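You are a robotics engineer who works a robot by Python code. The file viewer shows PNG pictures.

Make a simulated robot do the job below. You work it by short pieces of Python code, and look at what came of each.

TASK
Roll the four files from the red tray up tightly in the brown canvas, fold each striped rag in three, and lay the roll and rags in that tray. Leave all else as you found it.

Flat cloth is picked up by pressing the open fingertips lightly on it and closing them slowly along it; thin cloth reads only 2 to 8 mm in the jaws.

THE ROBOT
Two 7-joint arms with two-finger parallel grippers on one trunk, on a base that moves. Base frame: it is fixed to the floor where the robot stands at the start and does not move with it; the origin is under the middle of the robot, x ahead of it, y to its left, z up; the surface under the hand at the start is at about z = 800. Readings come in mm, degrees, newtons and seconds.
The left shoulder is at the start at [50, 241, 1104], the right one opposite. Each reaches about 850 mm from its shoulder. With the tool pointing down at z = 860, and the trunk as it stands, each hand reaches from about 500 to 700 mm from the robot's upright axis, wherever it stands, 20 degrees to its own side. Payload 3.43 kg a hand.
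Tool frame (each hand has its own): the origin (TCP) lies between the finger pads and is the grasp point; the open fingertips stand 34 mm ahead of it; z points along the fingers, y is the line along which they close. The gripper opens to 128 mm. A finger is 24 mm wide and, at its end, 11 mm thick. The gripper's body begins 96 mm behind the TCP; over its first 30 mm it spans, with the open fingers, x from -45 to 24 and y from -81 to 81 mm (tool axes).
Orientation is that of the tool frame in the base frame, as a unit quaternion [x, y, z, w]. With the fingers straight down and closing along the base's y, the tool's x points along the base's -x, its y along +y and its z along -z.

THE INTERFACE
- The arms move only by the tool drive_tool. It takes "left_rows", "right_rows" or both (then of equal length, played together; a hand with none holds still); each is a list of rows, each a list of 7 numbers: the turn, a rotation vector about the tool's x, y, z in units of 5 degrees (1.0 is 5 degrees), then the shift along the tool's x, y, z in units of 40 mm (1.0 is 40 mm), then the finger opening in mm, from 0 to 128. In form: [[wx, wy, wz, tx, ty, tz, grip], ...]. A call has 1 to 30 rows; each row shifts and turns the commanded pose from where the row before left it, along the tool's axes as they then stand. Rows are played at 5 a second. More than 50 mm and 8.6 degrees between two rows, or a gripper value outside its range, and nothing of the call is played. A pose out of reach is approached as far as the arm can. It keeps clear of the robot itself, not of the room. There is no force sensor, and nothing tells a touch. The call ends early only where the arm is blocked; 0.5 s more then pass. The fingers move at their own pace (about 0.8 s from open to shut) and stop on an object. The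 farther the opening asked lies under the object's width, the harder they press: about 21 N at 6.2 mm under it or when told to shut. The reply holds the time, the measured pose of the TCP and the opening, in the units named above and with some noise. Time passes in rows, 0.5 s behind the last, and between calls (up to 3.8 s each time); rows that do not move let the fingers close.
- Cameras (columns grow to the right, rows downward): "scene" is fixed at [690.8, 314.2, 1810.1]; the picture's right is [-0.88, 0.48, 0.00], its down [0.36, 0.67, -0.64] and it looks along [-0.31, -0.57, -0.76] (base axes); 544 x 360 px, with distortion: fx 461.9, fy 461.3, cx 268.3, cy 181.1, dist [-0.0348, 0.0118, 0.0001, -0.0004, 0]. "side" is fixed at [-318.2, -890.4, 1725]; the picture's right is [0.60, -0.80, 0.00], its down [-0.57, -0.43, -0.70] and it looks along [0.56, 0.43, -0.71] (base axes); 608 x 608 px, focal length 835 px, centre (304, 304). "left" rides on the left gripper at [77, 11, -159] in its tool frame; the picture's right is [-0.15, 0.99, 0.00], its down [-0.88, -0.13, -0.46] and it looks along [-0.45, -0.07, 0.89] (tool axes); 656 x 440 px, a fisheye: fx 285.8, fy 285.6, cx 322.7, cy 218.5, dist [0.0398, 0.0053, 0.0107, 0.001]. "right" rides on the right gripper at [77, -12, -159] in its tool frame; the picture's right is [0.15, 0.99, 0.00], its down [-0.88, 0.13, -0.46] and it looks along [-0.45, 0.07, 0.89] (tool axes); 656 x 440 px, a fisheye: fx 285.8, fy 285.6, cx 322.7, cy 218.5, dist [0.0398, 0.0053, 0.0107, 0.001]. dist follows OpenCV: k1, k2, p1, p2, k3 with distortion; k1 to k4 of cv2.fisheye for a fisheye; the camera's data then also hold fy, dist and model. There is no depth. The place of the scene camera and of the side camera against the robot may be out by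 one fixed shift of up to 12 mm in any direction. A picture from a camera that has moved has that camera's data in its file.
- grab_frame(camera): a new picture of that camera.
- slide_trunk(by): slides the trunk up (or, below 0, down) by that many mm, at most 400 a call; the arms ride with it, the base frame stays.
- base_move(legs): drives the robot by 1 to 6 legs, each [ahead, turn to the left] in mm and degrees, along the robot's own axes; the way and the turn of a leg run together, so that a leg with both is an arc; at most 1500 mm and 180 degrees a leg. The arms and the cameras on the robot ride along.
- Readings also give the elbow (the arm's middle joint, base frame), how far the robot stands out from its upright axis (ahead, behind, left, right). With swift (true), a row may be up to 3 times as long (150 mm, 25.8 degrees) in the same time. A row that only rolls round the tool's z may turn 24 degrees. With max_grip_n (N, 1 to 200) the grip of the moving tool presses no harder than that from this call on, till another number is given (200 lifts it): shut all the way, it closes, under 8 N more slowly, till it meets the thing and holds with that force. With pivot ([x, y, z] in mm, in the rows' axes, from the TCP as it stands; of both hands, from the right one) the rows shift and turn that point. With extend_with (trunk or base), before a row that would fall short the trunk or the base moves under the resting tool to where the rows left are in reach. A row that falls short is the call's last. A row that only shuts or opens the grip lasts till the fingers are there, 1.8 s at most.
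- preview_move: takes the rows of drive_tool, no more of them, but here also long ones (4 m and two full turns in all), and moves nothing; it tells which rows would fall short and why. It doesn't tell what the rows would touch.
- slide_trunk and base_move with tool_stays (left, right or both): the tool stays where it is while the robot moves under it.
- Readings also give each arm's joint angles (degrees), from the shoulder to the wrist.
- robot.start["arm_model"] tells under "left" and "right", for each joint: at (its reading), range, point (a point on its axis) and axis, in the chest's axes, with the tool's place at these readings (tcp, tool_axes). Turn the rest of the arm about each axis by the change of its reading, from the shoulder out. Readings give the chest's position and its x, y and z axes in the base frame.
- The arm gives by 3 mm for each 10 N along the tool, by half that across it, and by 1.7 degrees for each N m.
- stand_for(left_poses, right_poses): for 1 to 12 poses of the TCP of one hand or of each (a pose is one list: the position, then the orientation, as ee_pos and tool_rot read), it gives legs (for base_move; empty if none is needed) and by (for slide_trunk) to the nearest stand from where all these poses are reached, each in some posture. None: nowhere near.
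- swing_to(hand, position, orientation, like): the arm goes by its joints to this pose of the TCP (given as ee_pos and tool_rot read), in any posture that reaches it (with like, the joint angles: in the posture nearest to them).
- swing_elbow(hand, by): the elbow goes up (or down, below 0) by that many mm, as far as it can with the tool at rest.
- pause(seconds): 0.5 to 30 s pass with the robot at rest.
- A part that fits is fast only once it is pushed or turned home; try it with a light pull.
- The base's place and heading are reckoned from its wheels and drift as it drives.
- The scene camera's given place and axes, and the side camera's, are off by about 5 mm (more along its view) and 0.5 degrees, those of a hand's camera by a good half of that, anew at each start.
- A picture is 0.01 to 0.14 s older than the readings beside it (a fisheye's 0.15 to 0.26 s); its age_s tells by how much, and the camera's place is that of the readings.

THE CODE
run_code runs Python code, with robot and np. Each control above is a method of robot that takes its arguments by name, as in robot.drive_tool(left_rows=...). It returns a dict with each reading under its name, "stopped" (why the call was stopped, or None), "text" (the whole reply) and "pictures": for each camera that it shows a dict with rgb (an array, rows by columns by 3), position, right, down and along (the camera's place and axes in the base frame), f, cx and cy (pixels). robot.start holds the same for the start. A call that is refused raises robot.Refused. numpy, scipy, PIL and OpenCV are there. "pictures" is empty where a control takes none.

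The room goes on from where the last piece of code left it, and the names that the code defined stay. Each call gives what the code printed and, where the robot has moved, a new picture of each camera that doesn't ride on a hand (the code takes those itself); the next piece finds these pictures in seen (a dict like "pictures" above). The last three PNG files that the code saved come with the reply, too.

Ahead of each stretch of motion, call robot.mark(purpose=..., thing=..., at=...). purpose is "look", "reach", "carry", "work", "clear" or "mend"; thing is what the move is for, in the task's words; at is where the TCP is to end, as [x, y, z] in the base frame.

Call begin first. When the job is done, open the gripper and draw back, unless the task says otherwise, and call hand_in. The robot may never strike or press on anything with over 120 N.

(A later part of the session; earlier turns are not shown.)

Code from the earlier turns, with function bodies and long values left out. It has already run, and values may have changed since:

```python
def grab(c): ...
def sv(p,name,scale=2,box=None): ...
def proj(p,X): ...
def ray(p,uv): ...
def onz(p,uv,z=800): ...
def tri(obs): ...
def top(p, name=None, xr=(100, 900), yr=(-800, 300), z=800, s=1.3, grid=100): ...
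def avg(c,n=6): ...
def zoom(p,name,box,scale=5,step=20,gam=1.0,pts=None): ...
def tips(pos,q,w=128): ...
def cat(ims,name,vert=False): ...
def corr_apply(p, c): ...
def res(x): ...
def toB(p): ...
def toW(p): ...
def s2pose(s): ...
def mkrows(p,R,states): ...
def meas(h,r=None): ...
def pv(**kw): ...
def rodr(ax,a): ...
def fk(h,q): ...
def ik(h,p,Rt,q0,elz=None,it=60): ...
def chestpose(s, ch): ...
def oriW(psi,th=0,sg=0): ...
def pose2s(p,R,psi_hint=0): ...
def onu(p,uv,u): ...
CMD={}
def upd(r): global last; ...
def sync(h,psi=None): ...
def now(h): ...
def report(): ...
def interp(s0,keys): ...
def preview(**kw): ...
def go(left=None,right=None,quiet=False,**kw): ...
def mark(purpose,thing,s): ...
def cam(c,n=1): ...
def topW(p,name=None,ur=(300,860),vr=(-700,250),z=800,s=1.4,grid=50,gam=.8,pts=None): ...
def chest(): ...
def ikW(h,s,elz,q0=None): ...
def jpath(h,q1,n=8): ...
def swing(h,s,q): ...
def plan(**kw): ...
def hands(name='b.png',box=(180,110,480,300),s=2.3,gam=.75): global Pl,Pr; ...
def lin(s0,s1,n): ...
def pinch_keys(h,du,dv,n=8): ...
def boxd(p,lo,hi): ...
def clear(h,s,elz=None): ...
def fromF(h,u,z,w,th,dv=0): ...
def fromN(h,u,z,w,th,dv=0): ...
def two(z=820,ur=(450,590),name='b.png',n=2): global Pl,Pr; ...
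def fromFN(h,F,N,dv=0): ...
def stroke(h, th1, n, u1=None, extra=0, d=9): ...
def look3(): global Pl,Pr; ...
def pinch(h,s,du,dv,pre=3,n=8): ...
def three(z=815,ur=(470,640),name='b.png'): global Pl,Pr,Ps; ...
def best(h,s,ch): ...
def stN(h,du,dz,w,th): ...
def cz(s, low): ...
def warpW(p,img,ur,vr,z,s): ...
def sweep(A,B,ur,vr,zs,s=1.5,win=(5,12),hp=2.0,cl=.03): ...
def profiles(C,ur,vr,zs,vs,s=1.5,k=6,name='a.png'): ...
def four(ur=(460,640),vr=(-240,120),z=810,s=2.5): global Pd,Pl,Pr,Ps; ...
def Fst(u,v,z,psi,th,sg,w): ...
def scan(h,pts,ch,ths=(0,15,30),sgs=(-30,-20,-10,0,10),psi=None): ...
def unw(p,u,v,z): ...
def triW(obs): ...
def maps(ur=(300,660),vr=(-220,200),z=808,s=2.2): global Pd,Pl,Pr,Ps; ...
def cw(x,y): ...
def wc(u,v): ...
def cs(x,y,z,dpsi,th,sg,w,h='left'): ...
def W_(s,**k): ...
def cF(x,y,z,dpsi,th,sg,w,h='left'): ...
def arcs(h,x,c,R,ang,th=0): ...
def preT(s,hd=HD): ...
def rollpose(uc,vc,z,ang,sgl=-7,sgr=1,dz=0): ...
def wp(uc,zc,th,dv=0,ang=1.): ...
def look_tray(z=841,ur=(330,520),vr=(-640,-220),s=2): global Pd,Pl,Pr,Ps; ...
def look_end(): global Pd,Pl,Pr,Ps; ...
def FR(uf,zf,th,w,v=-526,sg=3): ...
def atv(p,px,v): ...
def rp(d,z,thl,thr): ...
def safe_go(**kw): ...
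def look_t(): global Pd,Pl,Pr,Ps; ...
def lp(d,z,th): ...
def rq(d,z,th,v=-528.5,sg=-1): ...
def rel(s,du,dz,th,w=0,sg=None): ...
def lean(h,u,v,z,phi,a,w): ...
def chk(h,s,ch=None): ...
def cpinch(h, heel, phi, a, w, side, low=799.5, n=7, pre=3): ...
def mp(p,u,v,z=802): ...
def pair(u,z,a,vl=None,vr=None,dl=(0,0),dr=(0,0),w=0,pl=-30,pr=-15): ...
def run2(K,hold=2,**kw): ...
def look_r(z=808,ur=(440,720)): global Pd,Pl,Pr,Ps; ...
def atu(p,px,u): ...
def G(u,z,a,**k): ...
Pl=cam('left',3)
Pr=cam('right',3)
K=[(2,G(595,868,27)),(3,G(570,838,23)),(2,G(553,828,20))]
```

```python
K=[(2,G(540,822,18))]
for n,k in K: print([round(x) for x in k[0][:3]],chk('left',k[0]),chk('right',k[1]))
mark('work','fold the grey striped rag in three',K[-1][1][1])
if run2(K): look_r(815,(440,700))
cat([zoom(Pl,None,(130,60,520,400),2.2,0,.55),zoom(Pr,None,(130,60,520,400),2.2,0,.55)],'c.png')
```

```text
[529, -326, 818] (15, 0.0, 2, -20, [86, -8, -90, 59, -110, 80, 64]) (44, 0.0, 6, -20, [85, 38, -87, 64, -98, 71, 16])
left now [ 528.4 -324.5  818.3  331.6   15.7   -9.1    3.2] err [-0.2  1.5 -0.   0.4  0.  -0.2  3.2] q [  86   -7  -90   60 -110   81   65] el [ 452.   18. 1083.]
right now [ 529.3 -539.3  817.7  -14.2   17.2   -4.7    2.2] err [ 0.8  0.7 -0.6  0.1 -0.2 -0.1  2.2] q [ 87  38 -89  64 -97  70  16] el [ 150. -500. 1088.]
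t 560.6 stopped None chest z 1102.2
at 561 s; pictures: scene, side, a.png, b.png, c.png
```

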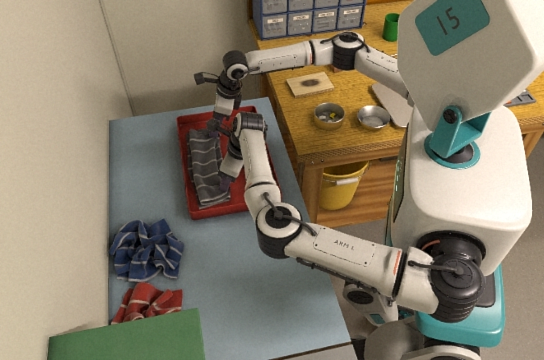

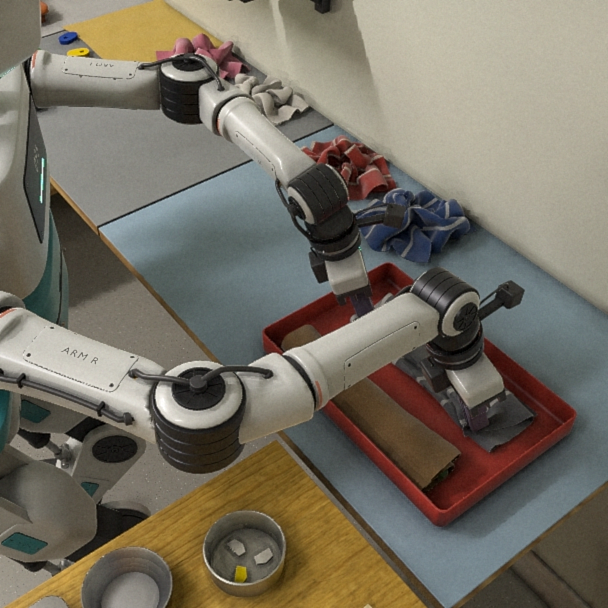

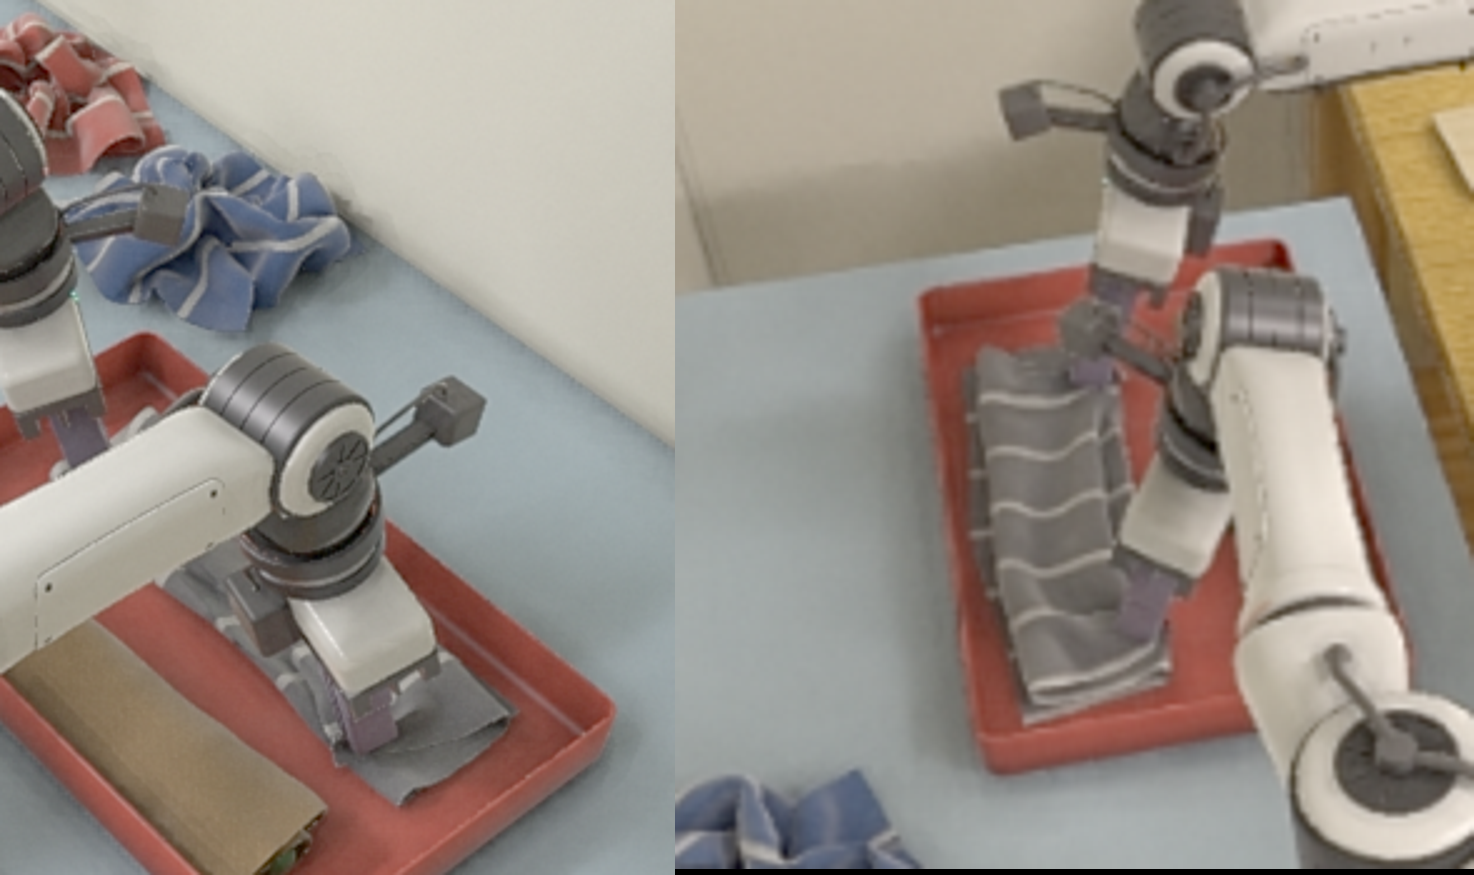

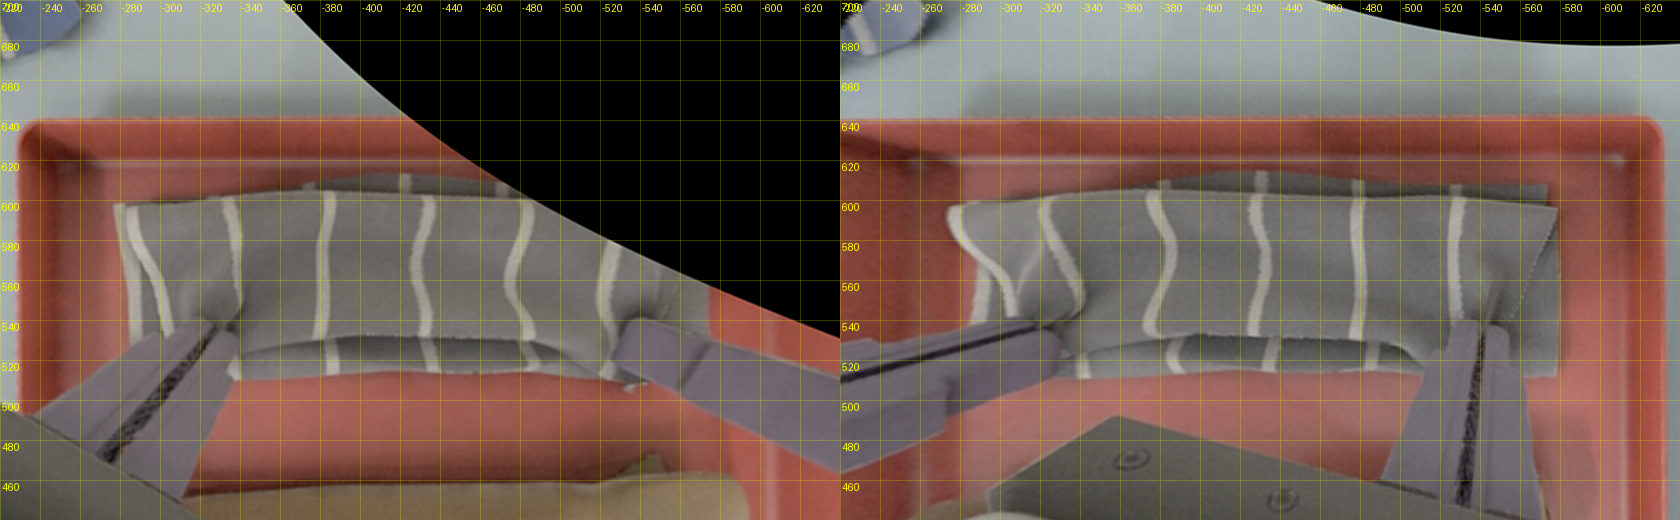

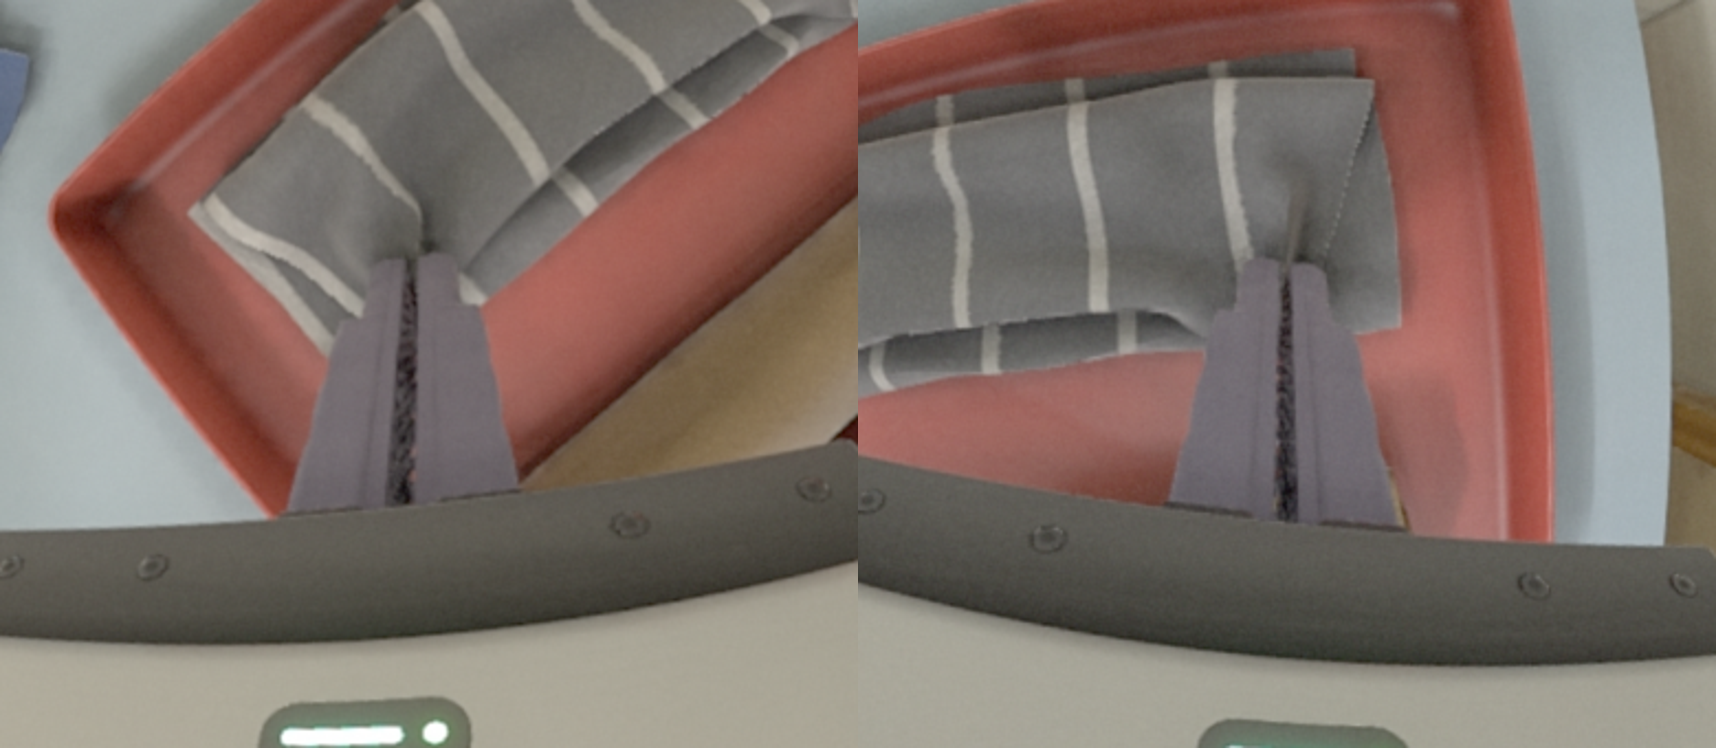

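```python
L0=list(CMD['left']);R0=list(CMD['right'])
L1=W_(L0,du=-2,dv=13,w=34);R1=W_(R0,du=1,dv=-15,w=34)
L2=W_(L1,dz=18,dv=2,w=38);R2=W_(R1,dz=18,dv=-2,w=38)
L3=W_(L2,z=905,du=10,dv=20);R3=W_(R2,z=905,du=10,dv=10)
mark('clear','grey striped rag',R3)
if safe_go(left=[(4,L1),(1,[]),(2,L2),(2,L3),(2,[])],right=[(4,R1),(1,[]),(2,R2),(2,R3),(2,[])]): look_r(815,(440,700))
```

```text
left now [ 536.4 -289.6  905.7  331.6   15.9   -8.7   38. ] err [-0.2  1.4  0.7  0.3  0.2  0.2  0. ] q [  94    0  -85   69 -104   89   65] el [ 472.   50. 1128.]
right now [ 539.9 -545.8  905.1  -14.1   17.2   -4.6   38.2] err [ 0.3  1.2  0.1  0.2 -0.2  0.   0.2] q [ 95  35 -86  58 -94  80  12] el [ 164. -491. 1125.]
t 563.1 stopped None chest z 1102.3
at 563 s; pictures: scene, side, a.png, b.png
```

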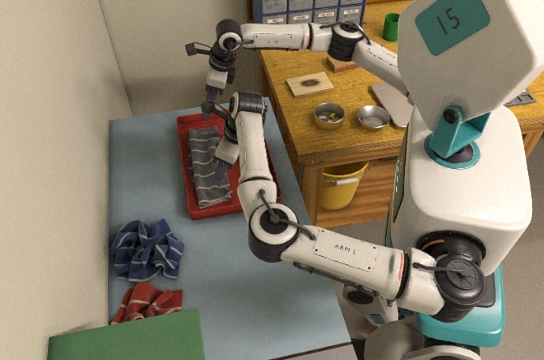

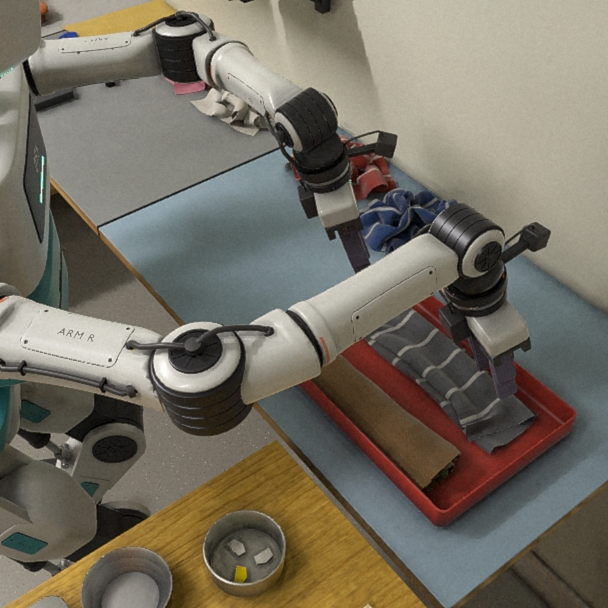

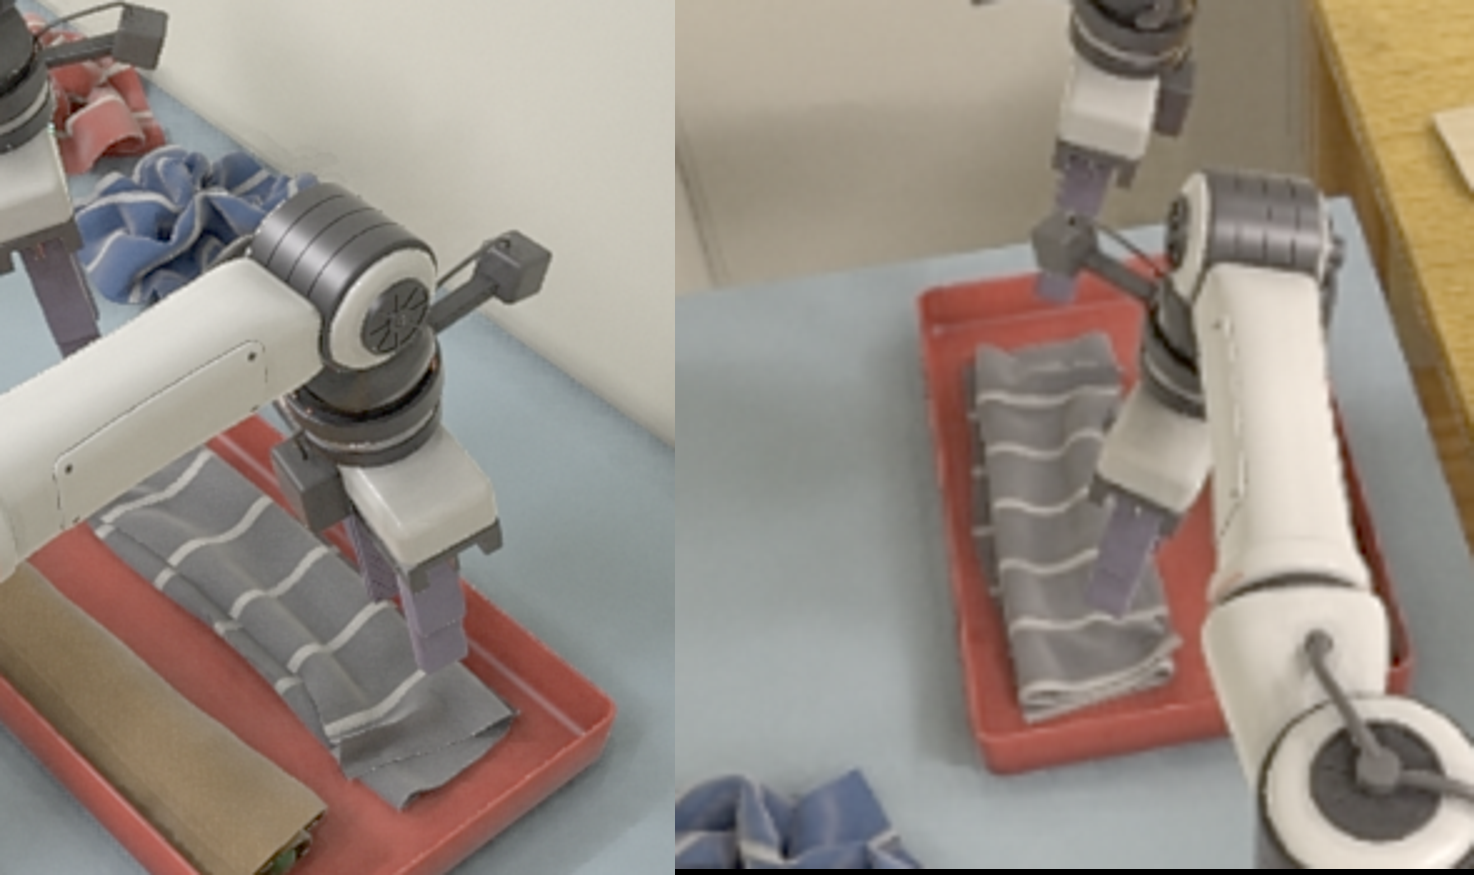

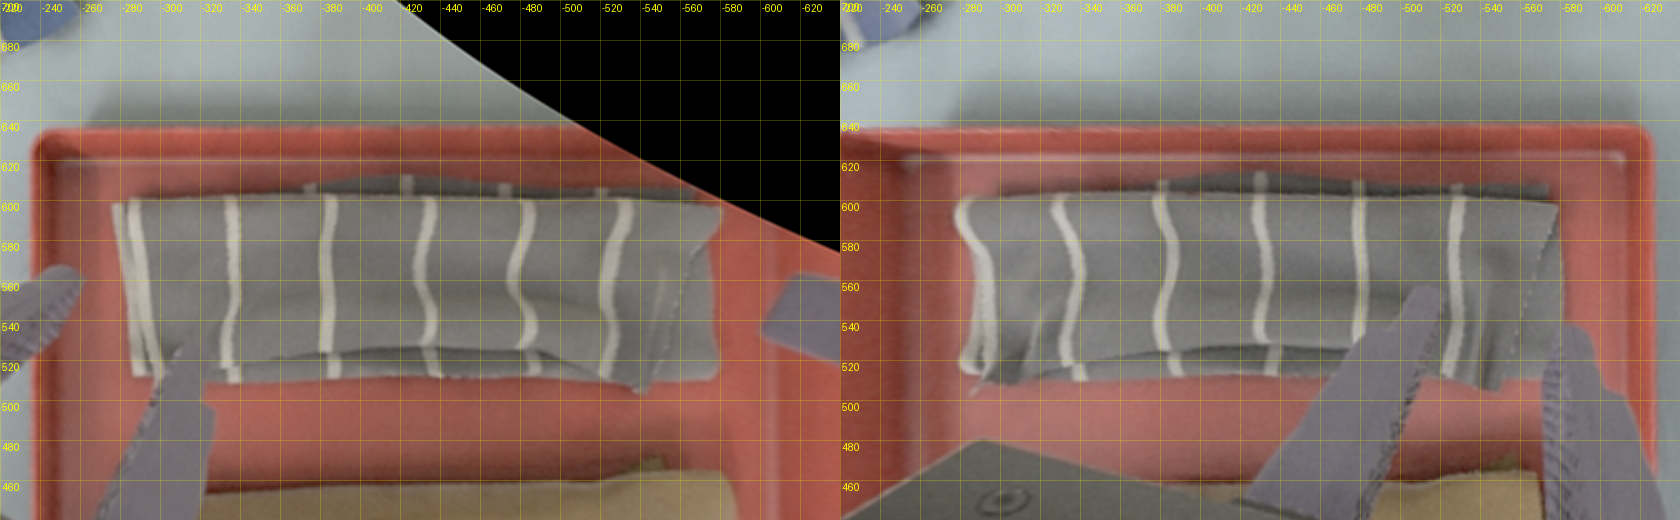

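```python
Pr=cam('right',8);Pl=cam('left',8);Pd=cam('side',12);Ps=cam('scene',12)
cat([topW(Pr,None,ur=(480,630),vr=(-600,-470),z=817,s=5,grid=0,gam=.6),topW(Pl,None,ur=(480,630),vr=(-600,-470),z=817,s=5,grid=0,gam=.6),zoom(Pd,None,(445,380,545,460),7,0,.6)],'a.png')
cat([topW(Pd,None,ur=(630,860),vr=(-320,140),z=803,s=2.4,grid=20,gam=.6),topW(Ps,None,ur=(630,860),vr=(-320,140),z=803,s=2.4,grid=20,gam=.6)],'b.png',True)
zoom(Pl,'c.png',(0,0,656,440),2.2,0,.6)
```

```text
at 563 s; pictures: a.png, b.png, c.png
```

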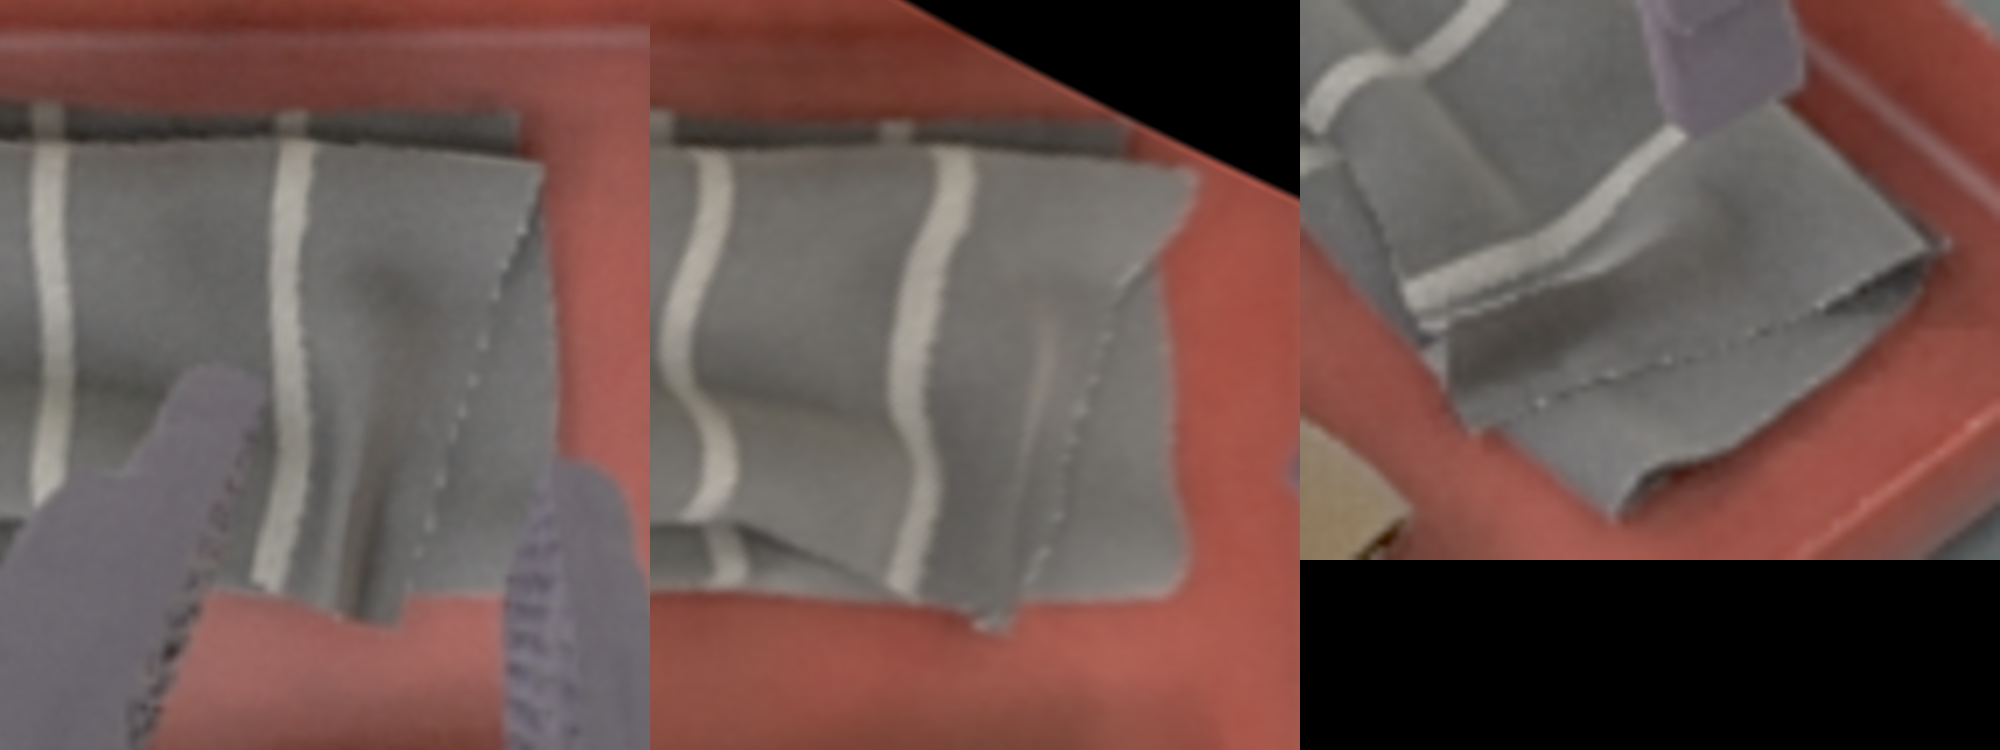

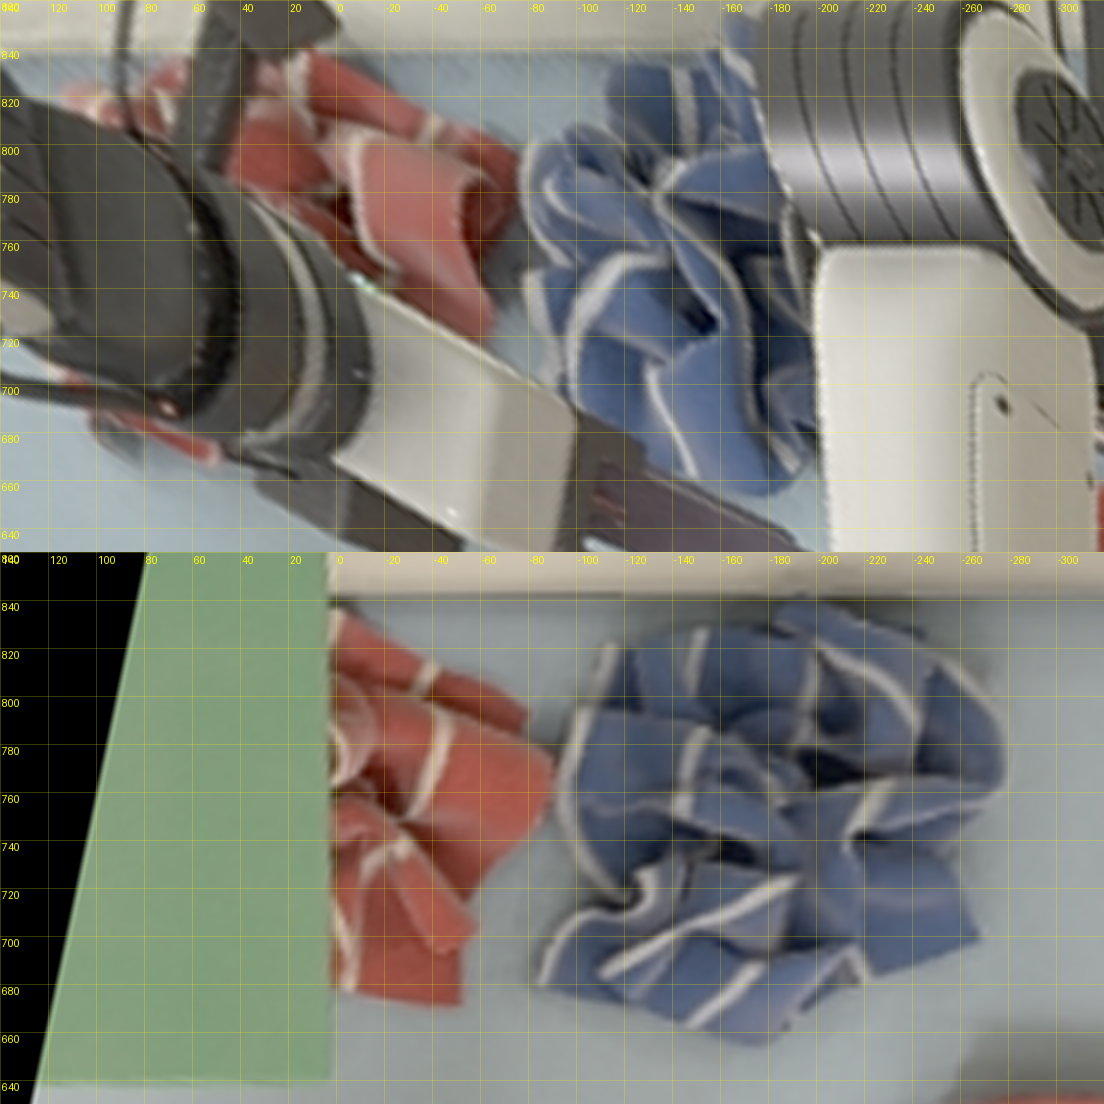

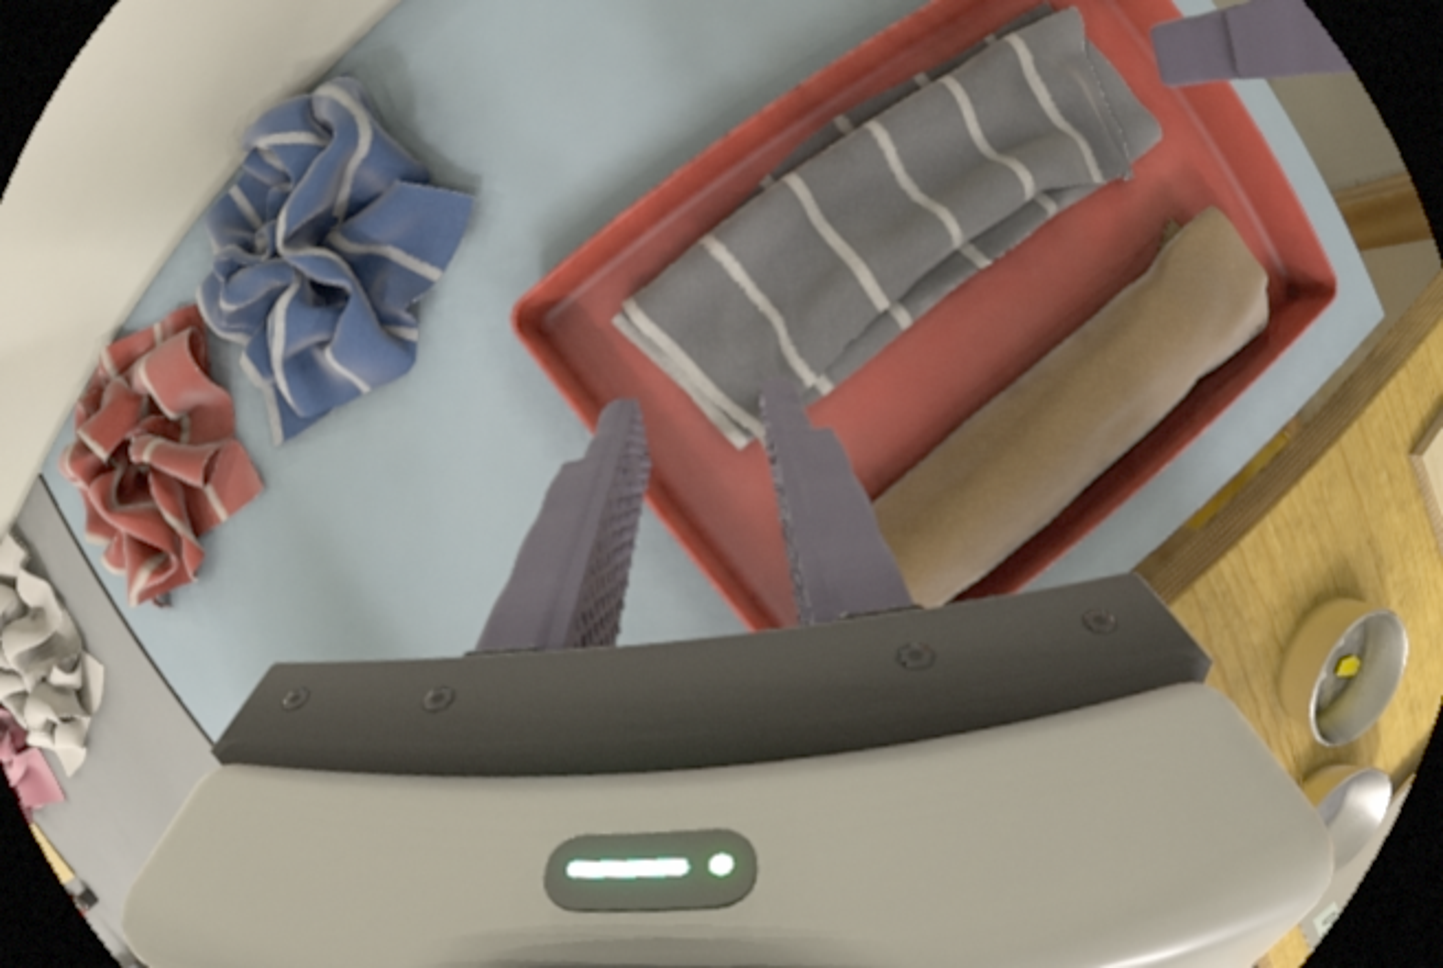

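```python
for ph,a in[(-8,10),(-8,14),(-15,10)]:
    s=lean('right',530,-537,815,ph,a,20); print(ph,a,chk('right',s))
s=lean('right',530,-537,815,-8,10,20); s[2]=cz(s,809.5); print(np.round(s,1))
s1=W_(s,du=-1.5,dv=-13,w=46); s2=W_(s1,dz=16,w=46); s3=W_(s2,z=900,du=15,dv=15,w=40)
mark('work','smooth the fold of the grey striped rag',s1)
if safe_go(right=[(3,W_(s,dz=18)),(2,s),(1,[]),(5,s1),(1,[]),(2,s2),(2,s3),(2,[])]): look_r(815,(440,700))
```

```text
-8 10 (37, 0.0, 3, 20, [95, 28, -110, 48, -75, 71, 0])
-8 14 (40, 0.0, 6, -20, [85, 34, -86, 56, -95, 75, 4])
-15 10 (38, 0.0, 3, 20, [95, 28, -109, 49, -77, 71, 8])
[ 530.  -537.   811.6   -7.9    9.9   -1.4   20. ]
left now [ 536.4 -289.9  905.2  331.6   16.    -8.7   38. ] err [-0.2  1.1  0.2  0.4  0.3  0.1  0. ] q [  94    0  -85   69 -104   89   65] el [ 473.   49. 1127.]
right now [ 543.9 -533.7  900.4   -7.9    9.9   -1.3   40.2] err [ 0.4  1.3  0.4  0.  -0.   0.1  0.2] q [ 95  24 -86  40 -91  87  -2] el [ 209. -455. 1129.]
t 566.8 stopped None chest z 1102.2
at 567 s; pictures: scene, side, a.png, b.png
```

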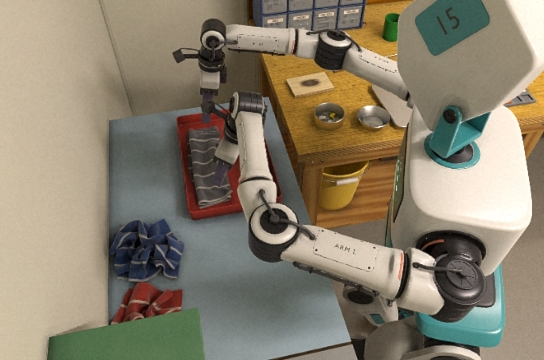

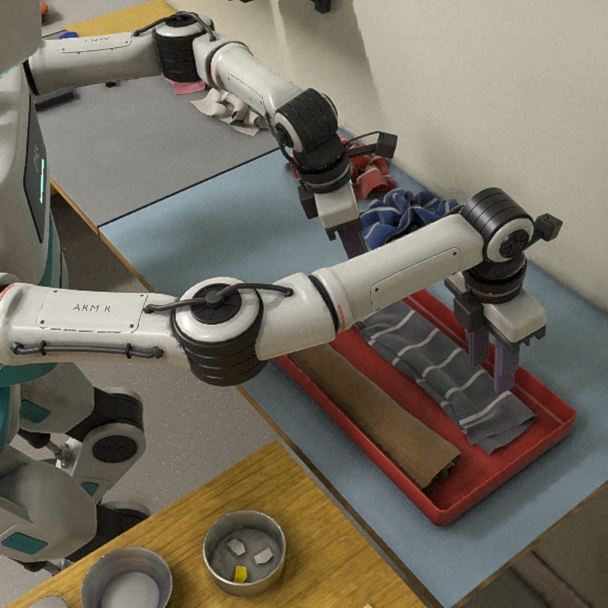

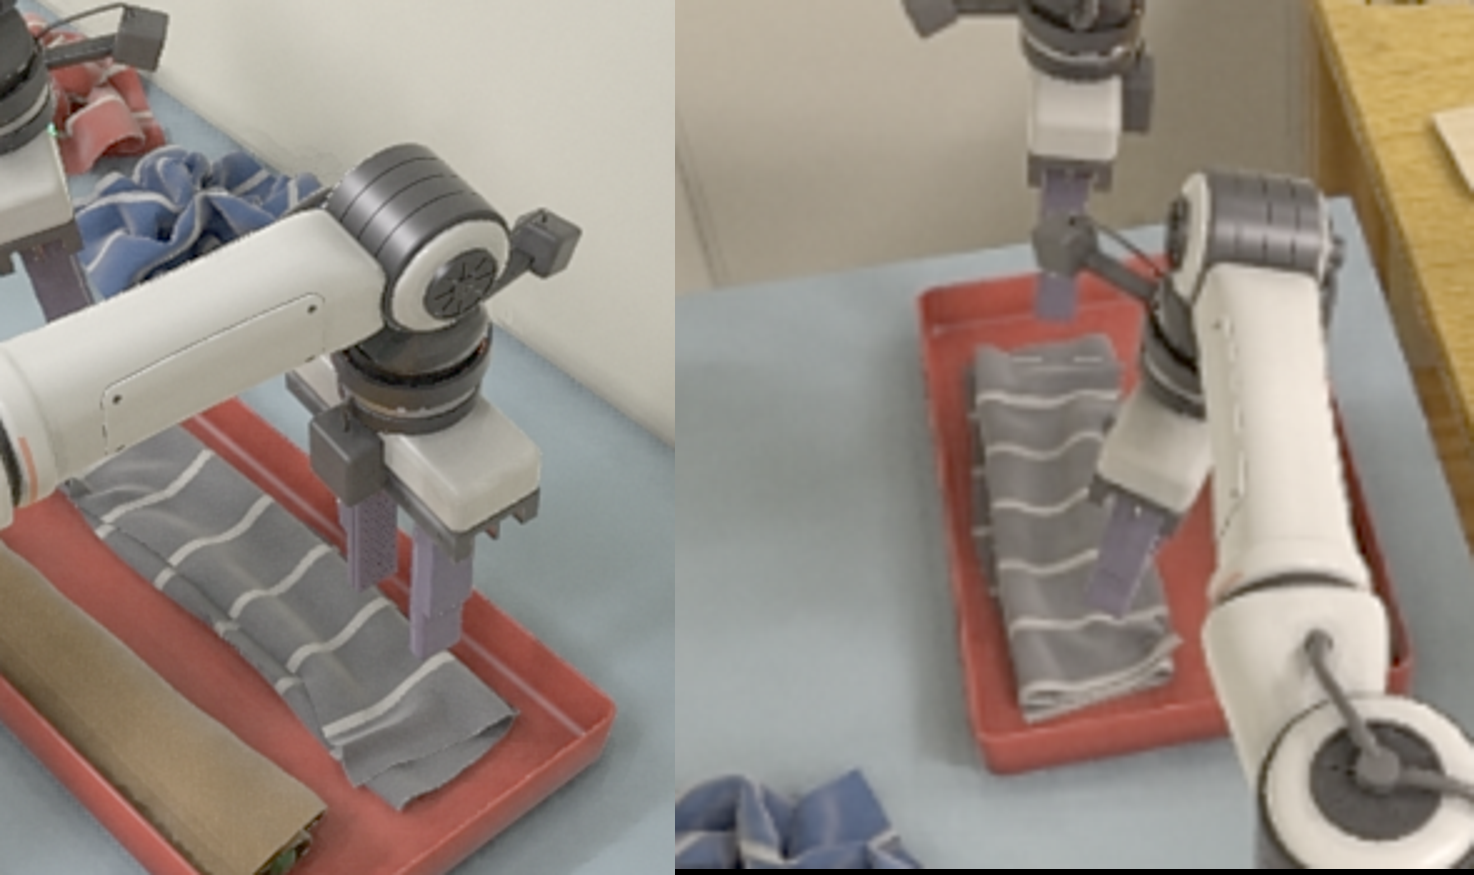

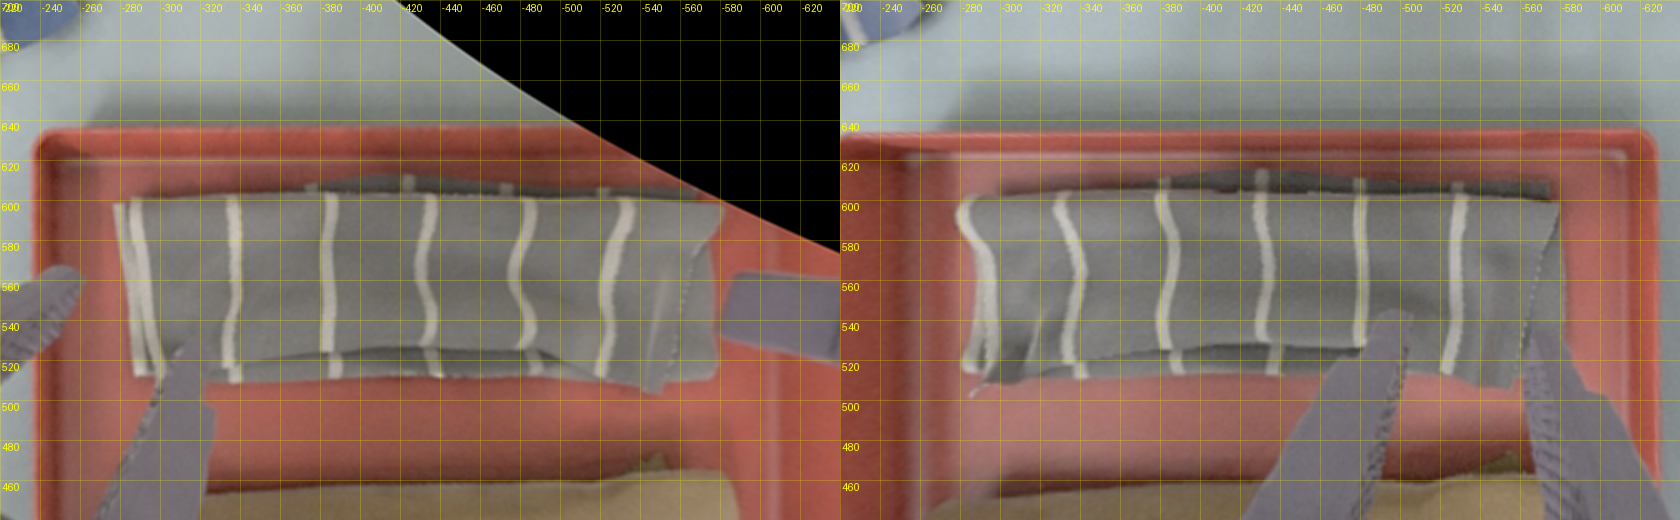

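```python
for ph,a in[(10,30),(15,30),(15,25),(15,35)]:
    s=lean('right',712,-240,805,ph,a,36); print('R',ph,a,chk('right',s))
for ph,a in[(-15,15),(-20,20),(-25,20),(-15,25)]:
    s=lean('left',690,-105,805,ph,a,36); print('L',ph,a,chk('left',s),clear('left',s))
hr=lean('right',690,-252,865,14,30,36); hl=lean('left',655,-55,885,-20,20,36)
print(chk('right',hr),chk('left',hl),clear('left',hl))
mark('reach','blue striped rag',hr)
if safe_go(left=[(8,hl),(3,[])],right=[(5,lean('right',640,-370,900,5,22,36)),(4,hr),(2,[])]):
    Pr=cam('right',6);Pl=cam('left',6)
    cat([topW(p,None,ur=(620,840),vr=(-300,-40),z=803,s=3.4,grid=20,gam=.6) for p in (Pl,Pr)],'a.png')
    cat([zoom(Pl,None,(150,20,560,330),2.2,0,.6),zoom(Pr,None,(100,20,510,330),2.2,0,.6)],'b.png')
```

```text
R 10 30 (19, 0.0, 2, -20, [87, -4, -101, 39, -88, 51, 8])
R 15 30 (19, 0.0, 2, -20, [87, -4, -102, 36, -82, 51, -1])
R 15 25 (6, 0.0, 2, -20, [88, -17, -122, 13, -53, 57, -15])
R 15 35 (25, 0.0, 2, -20, [87, 2, -103, 47, -86, 44, 6])
L -15 15 (41, 0.0, 3, 20, [95, 26, -106, 74, -95, 71, 61]) {'shelf': 39, 'wall': 91, 'lowz': 919, 'err': 0.0, 'margin': (39, 3), 'q': [96, 26, -107, 74, -94, 70, 61]}
L -20 20 (40, 0.0, 3, 20, [95, 30, -107, 82, -101, 67, 62]) {'shelf': 37, 'wall': 107, 'lowz': 912, 'err': 0.0, 'margin': (39, 3), 'q': [96, 29, -108, 82, -100, 66, 62]}
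L -25 20 (42, 0.0, 6, -20, [86, 32, -92, 82, -109, 73, 54]) {'shelf': 34, 'wall': 105, 'lowz': 912, 'err': 0.0, 'margin': (39, 3), 'q': [96, 31, -108, 82, -99, 64, 56]}
L -15 25 (41, 0.0, 6, -20, [86, 32, -94, 87, -117, 74, 71]) {'shelf': 42, 'wall': 127, 'lowz': 904, 'err': 0.0, 'margin': (38, 3), 'q': [96, 30, -109, 87, -108, 66, 74]}
(28, 0.0, 2, -20, [86, 5, -82, 51, -102, 64, 7]) (40, 0.0, 6, 60, [105, 41, -104, 98, -97, 75, 64]) {'shelf': 38, 'wall': 142, 'lowz': 992, 'err': 0.0, 'margin': (32, 6), 'q': [96, 42, -91, 98, -103, 83, 63]}
left now [655.2 -53.3 885.2 341.   18.9  -6.6  35.8] err [ 0.2  1.7  0.2 -0.1 -0.   0.1 -0.2] q [  89   42  -83   98 -107   88   61] el [ 507.  270. 1102.]
right now [ 690.9 -251.2  864.9   12.2   29.4    6.9   36.2] err [ 0.9  0.8 -0.1 -0.   0.2 -0.   0.2] q [ 88   5 -87  52 -97  61   8] el [ 272. -371. 1094.]
t 569.2 stopped None chest z 1102.2
at 569 s; pictures: scene, side, a.png, b.png
```

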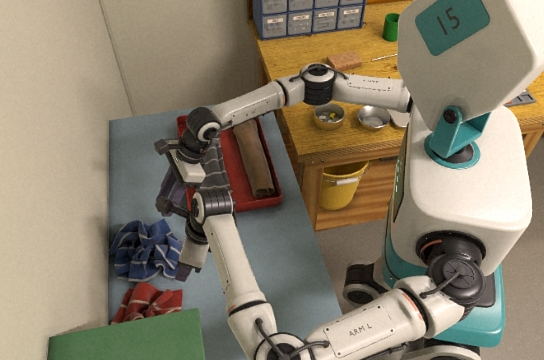

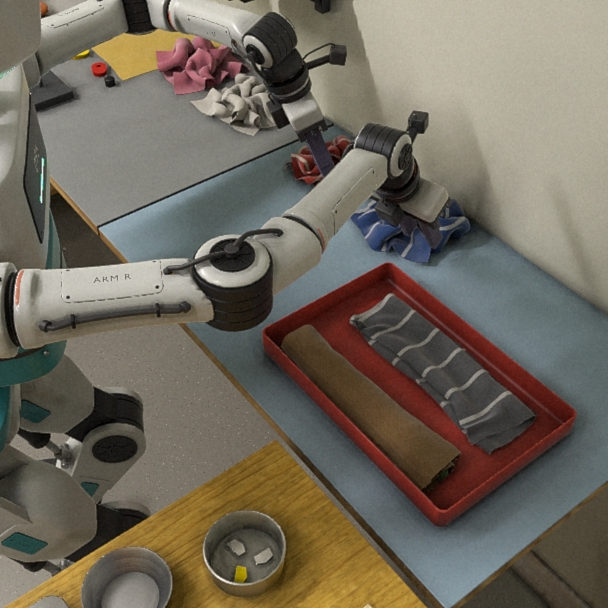

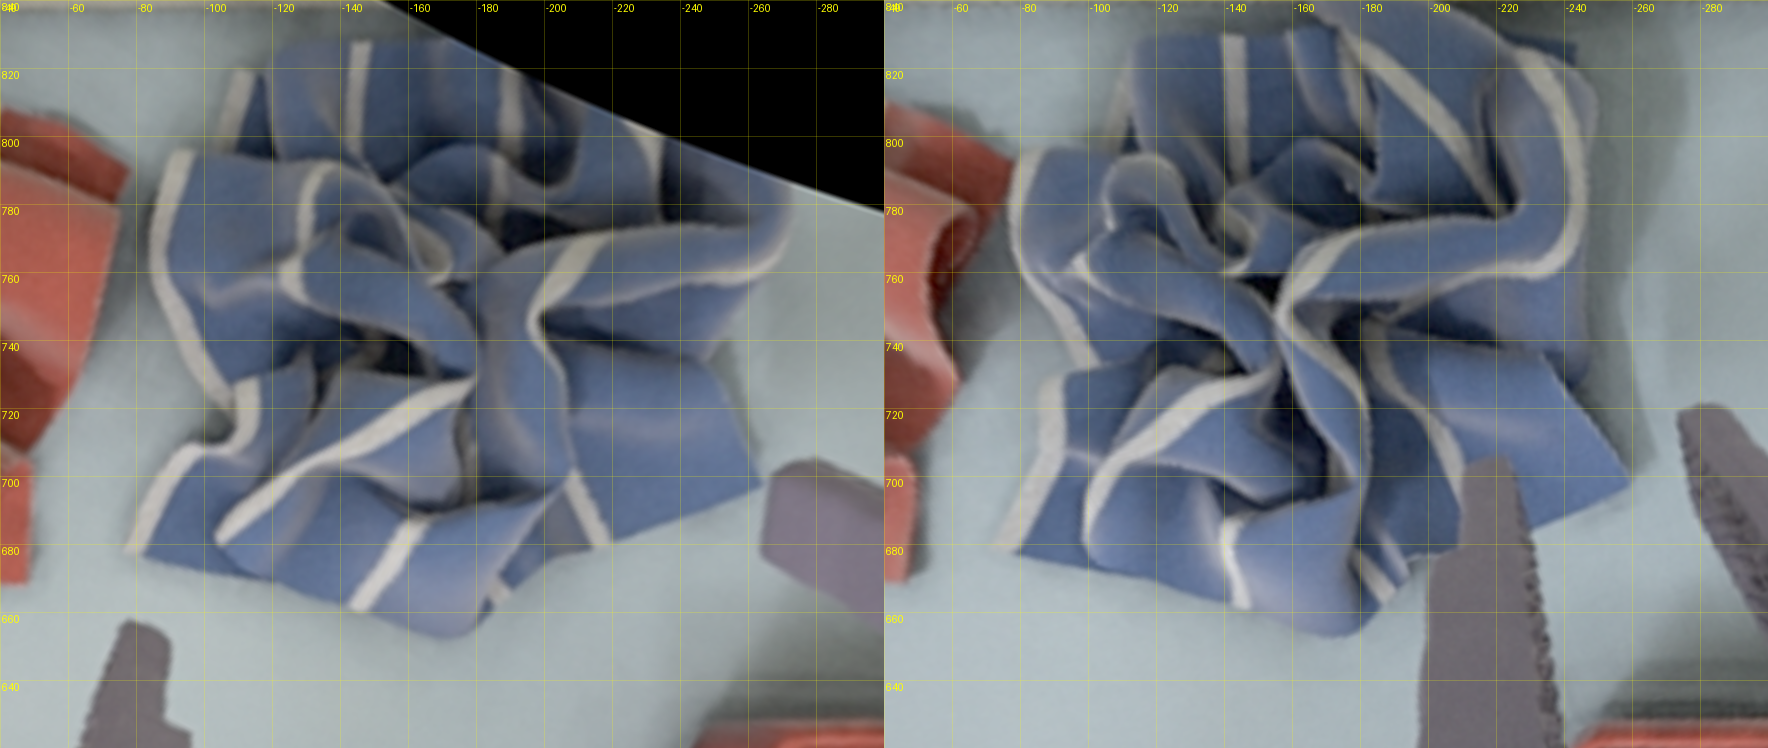

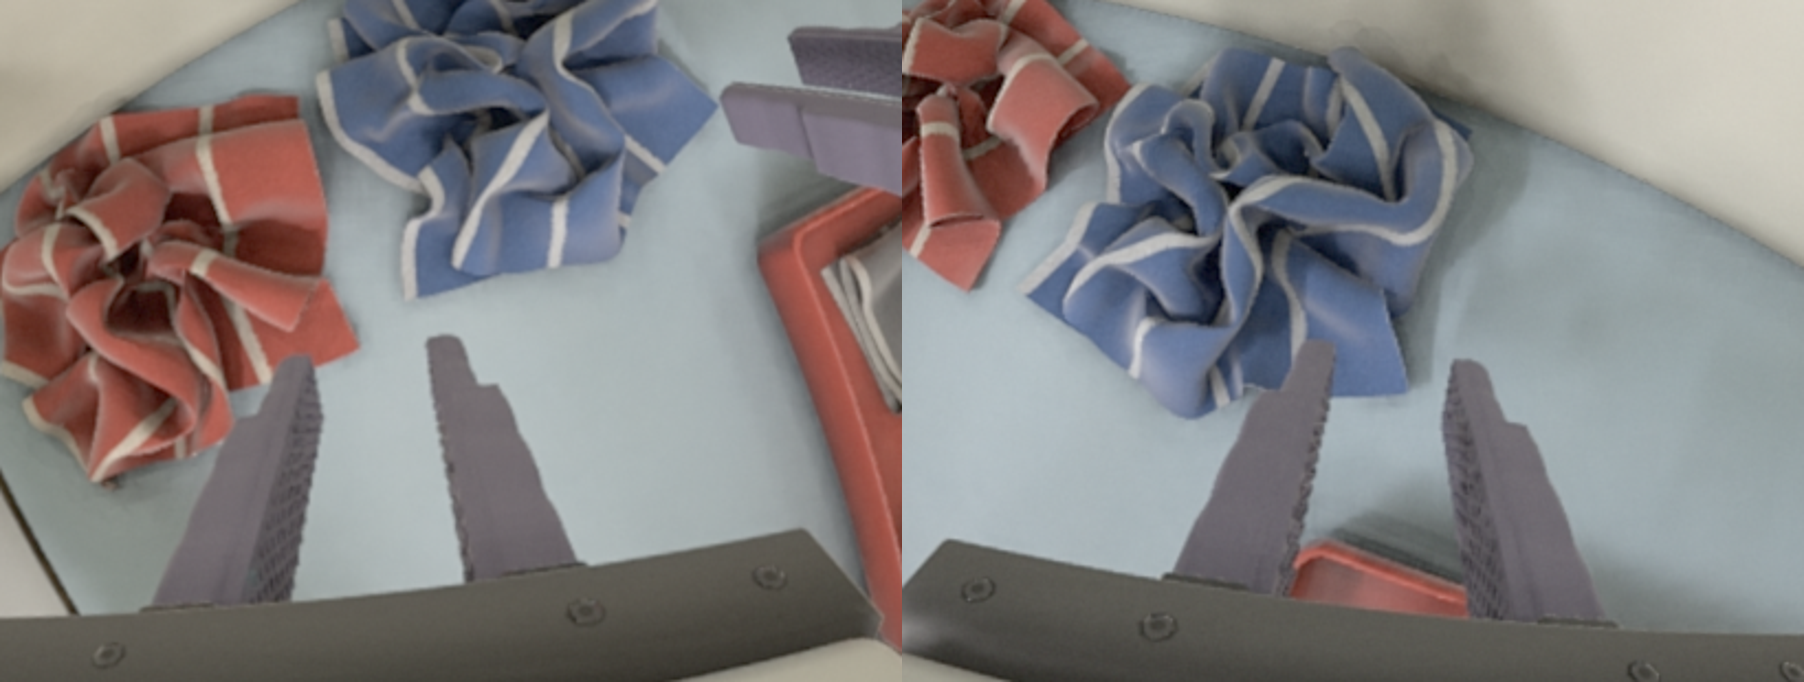

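```python
s,keys=cpinch('right',(698.7,-236),20,33,36,+1)
print(np.round(s,1),chk('right',s),[(n,np.round(k,1)) for n,k in keys])
mark('reach','blue striped rag',s)
ok=safe_go(right=[(3,W_(s,dz=14)),(2,s)]+keys,max_grip_n=200)
```

```text
[ 708.2 -232.6  806.    17.    31.4   10.7   36. ] (23, 0.0, 2, -20, [87, 0, -102, 43, -81, 47, -4]) [(3, array([ 708.2, -232.6,  815. ,   17. ,   31.4,   10.7,   36. ])), (2, array([ 708.2, -232.6,  806. ,   17. ,   31.4,   10.7,   36. ])), (1, array([ 708.2, -232.6,  806. ,   17. ,   31.4,   10.7,   36. ])), (1, array([ 707.3, -230.3,  806. ,   17. ,   31.4,   10.7,   30.9])), (1, array([ 706.5, -228. ,  806. ,   17. ,   31.4,   10.7,   25.7])), (1, array([ 705.7, -225.7,  806. ,   17. ,   31.4,   10.7,   20.6])), (1, array([ 704.8, -223.4,  806. ,   17. ,   31.4,   10.7,   15.4])), (1, array([ 704. , -221.1,  806. ,   17. ,   31.4,   10.7,   10.3])), (1, array([ 703.2, -218.9,  806. ,   17. ,   31.4,   10.7,    5.1])), (1, array([ 702.3, -216.6,  806. ,   17. ,   31.4,   10.7,    0. ])), (2, array([], dtype=float64))]
left now [655.  -53.3 885.5 341.   18.9  -6.6  35.8] err [-0.   1.7  0.5 -0.1 -0.   0.1 -0.2] q [  89   42  -83   98 -107   88   61] el [ 507.  270. 1102.]
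right now [ 703.6 -217.   807.9   16.9   31.7   10.6    3.6] err [ 1.2 -0.4  1.8 -0.   0.3 -0.2  3.6] q [ 82   1 -88  47 -98  53   1] el [ 278. -352. 1058.]
t 573.3 stopped None chest z 1102.2
at 573 s; pictures: scene, side
```

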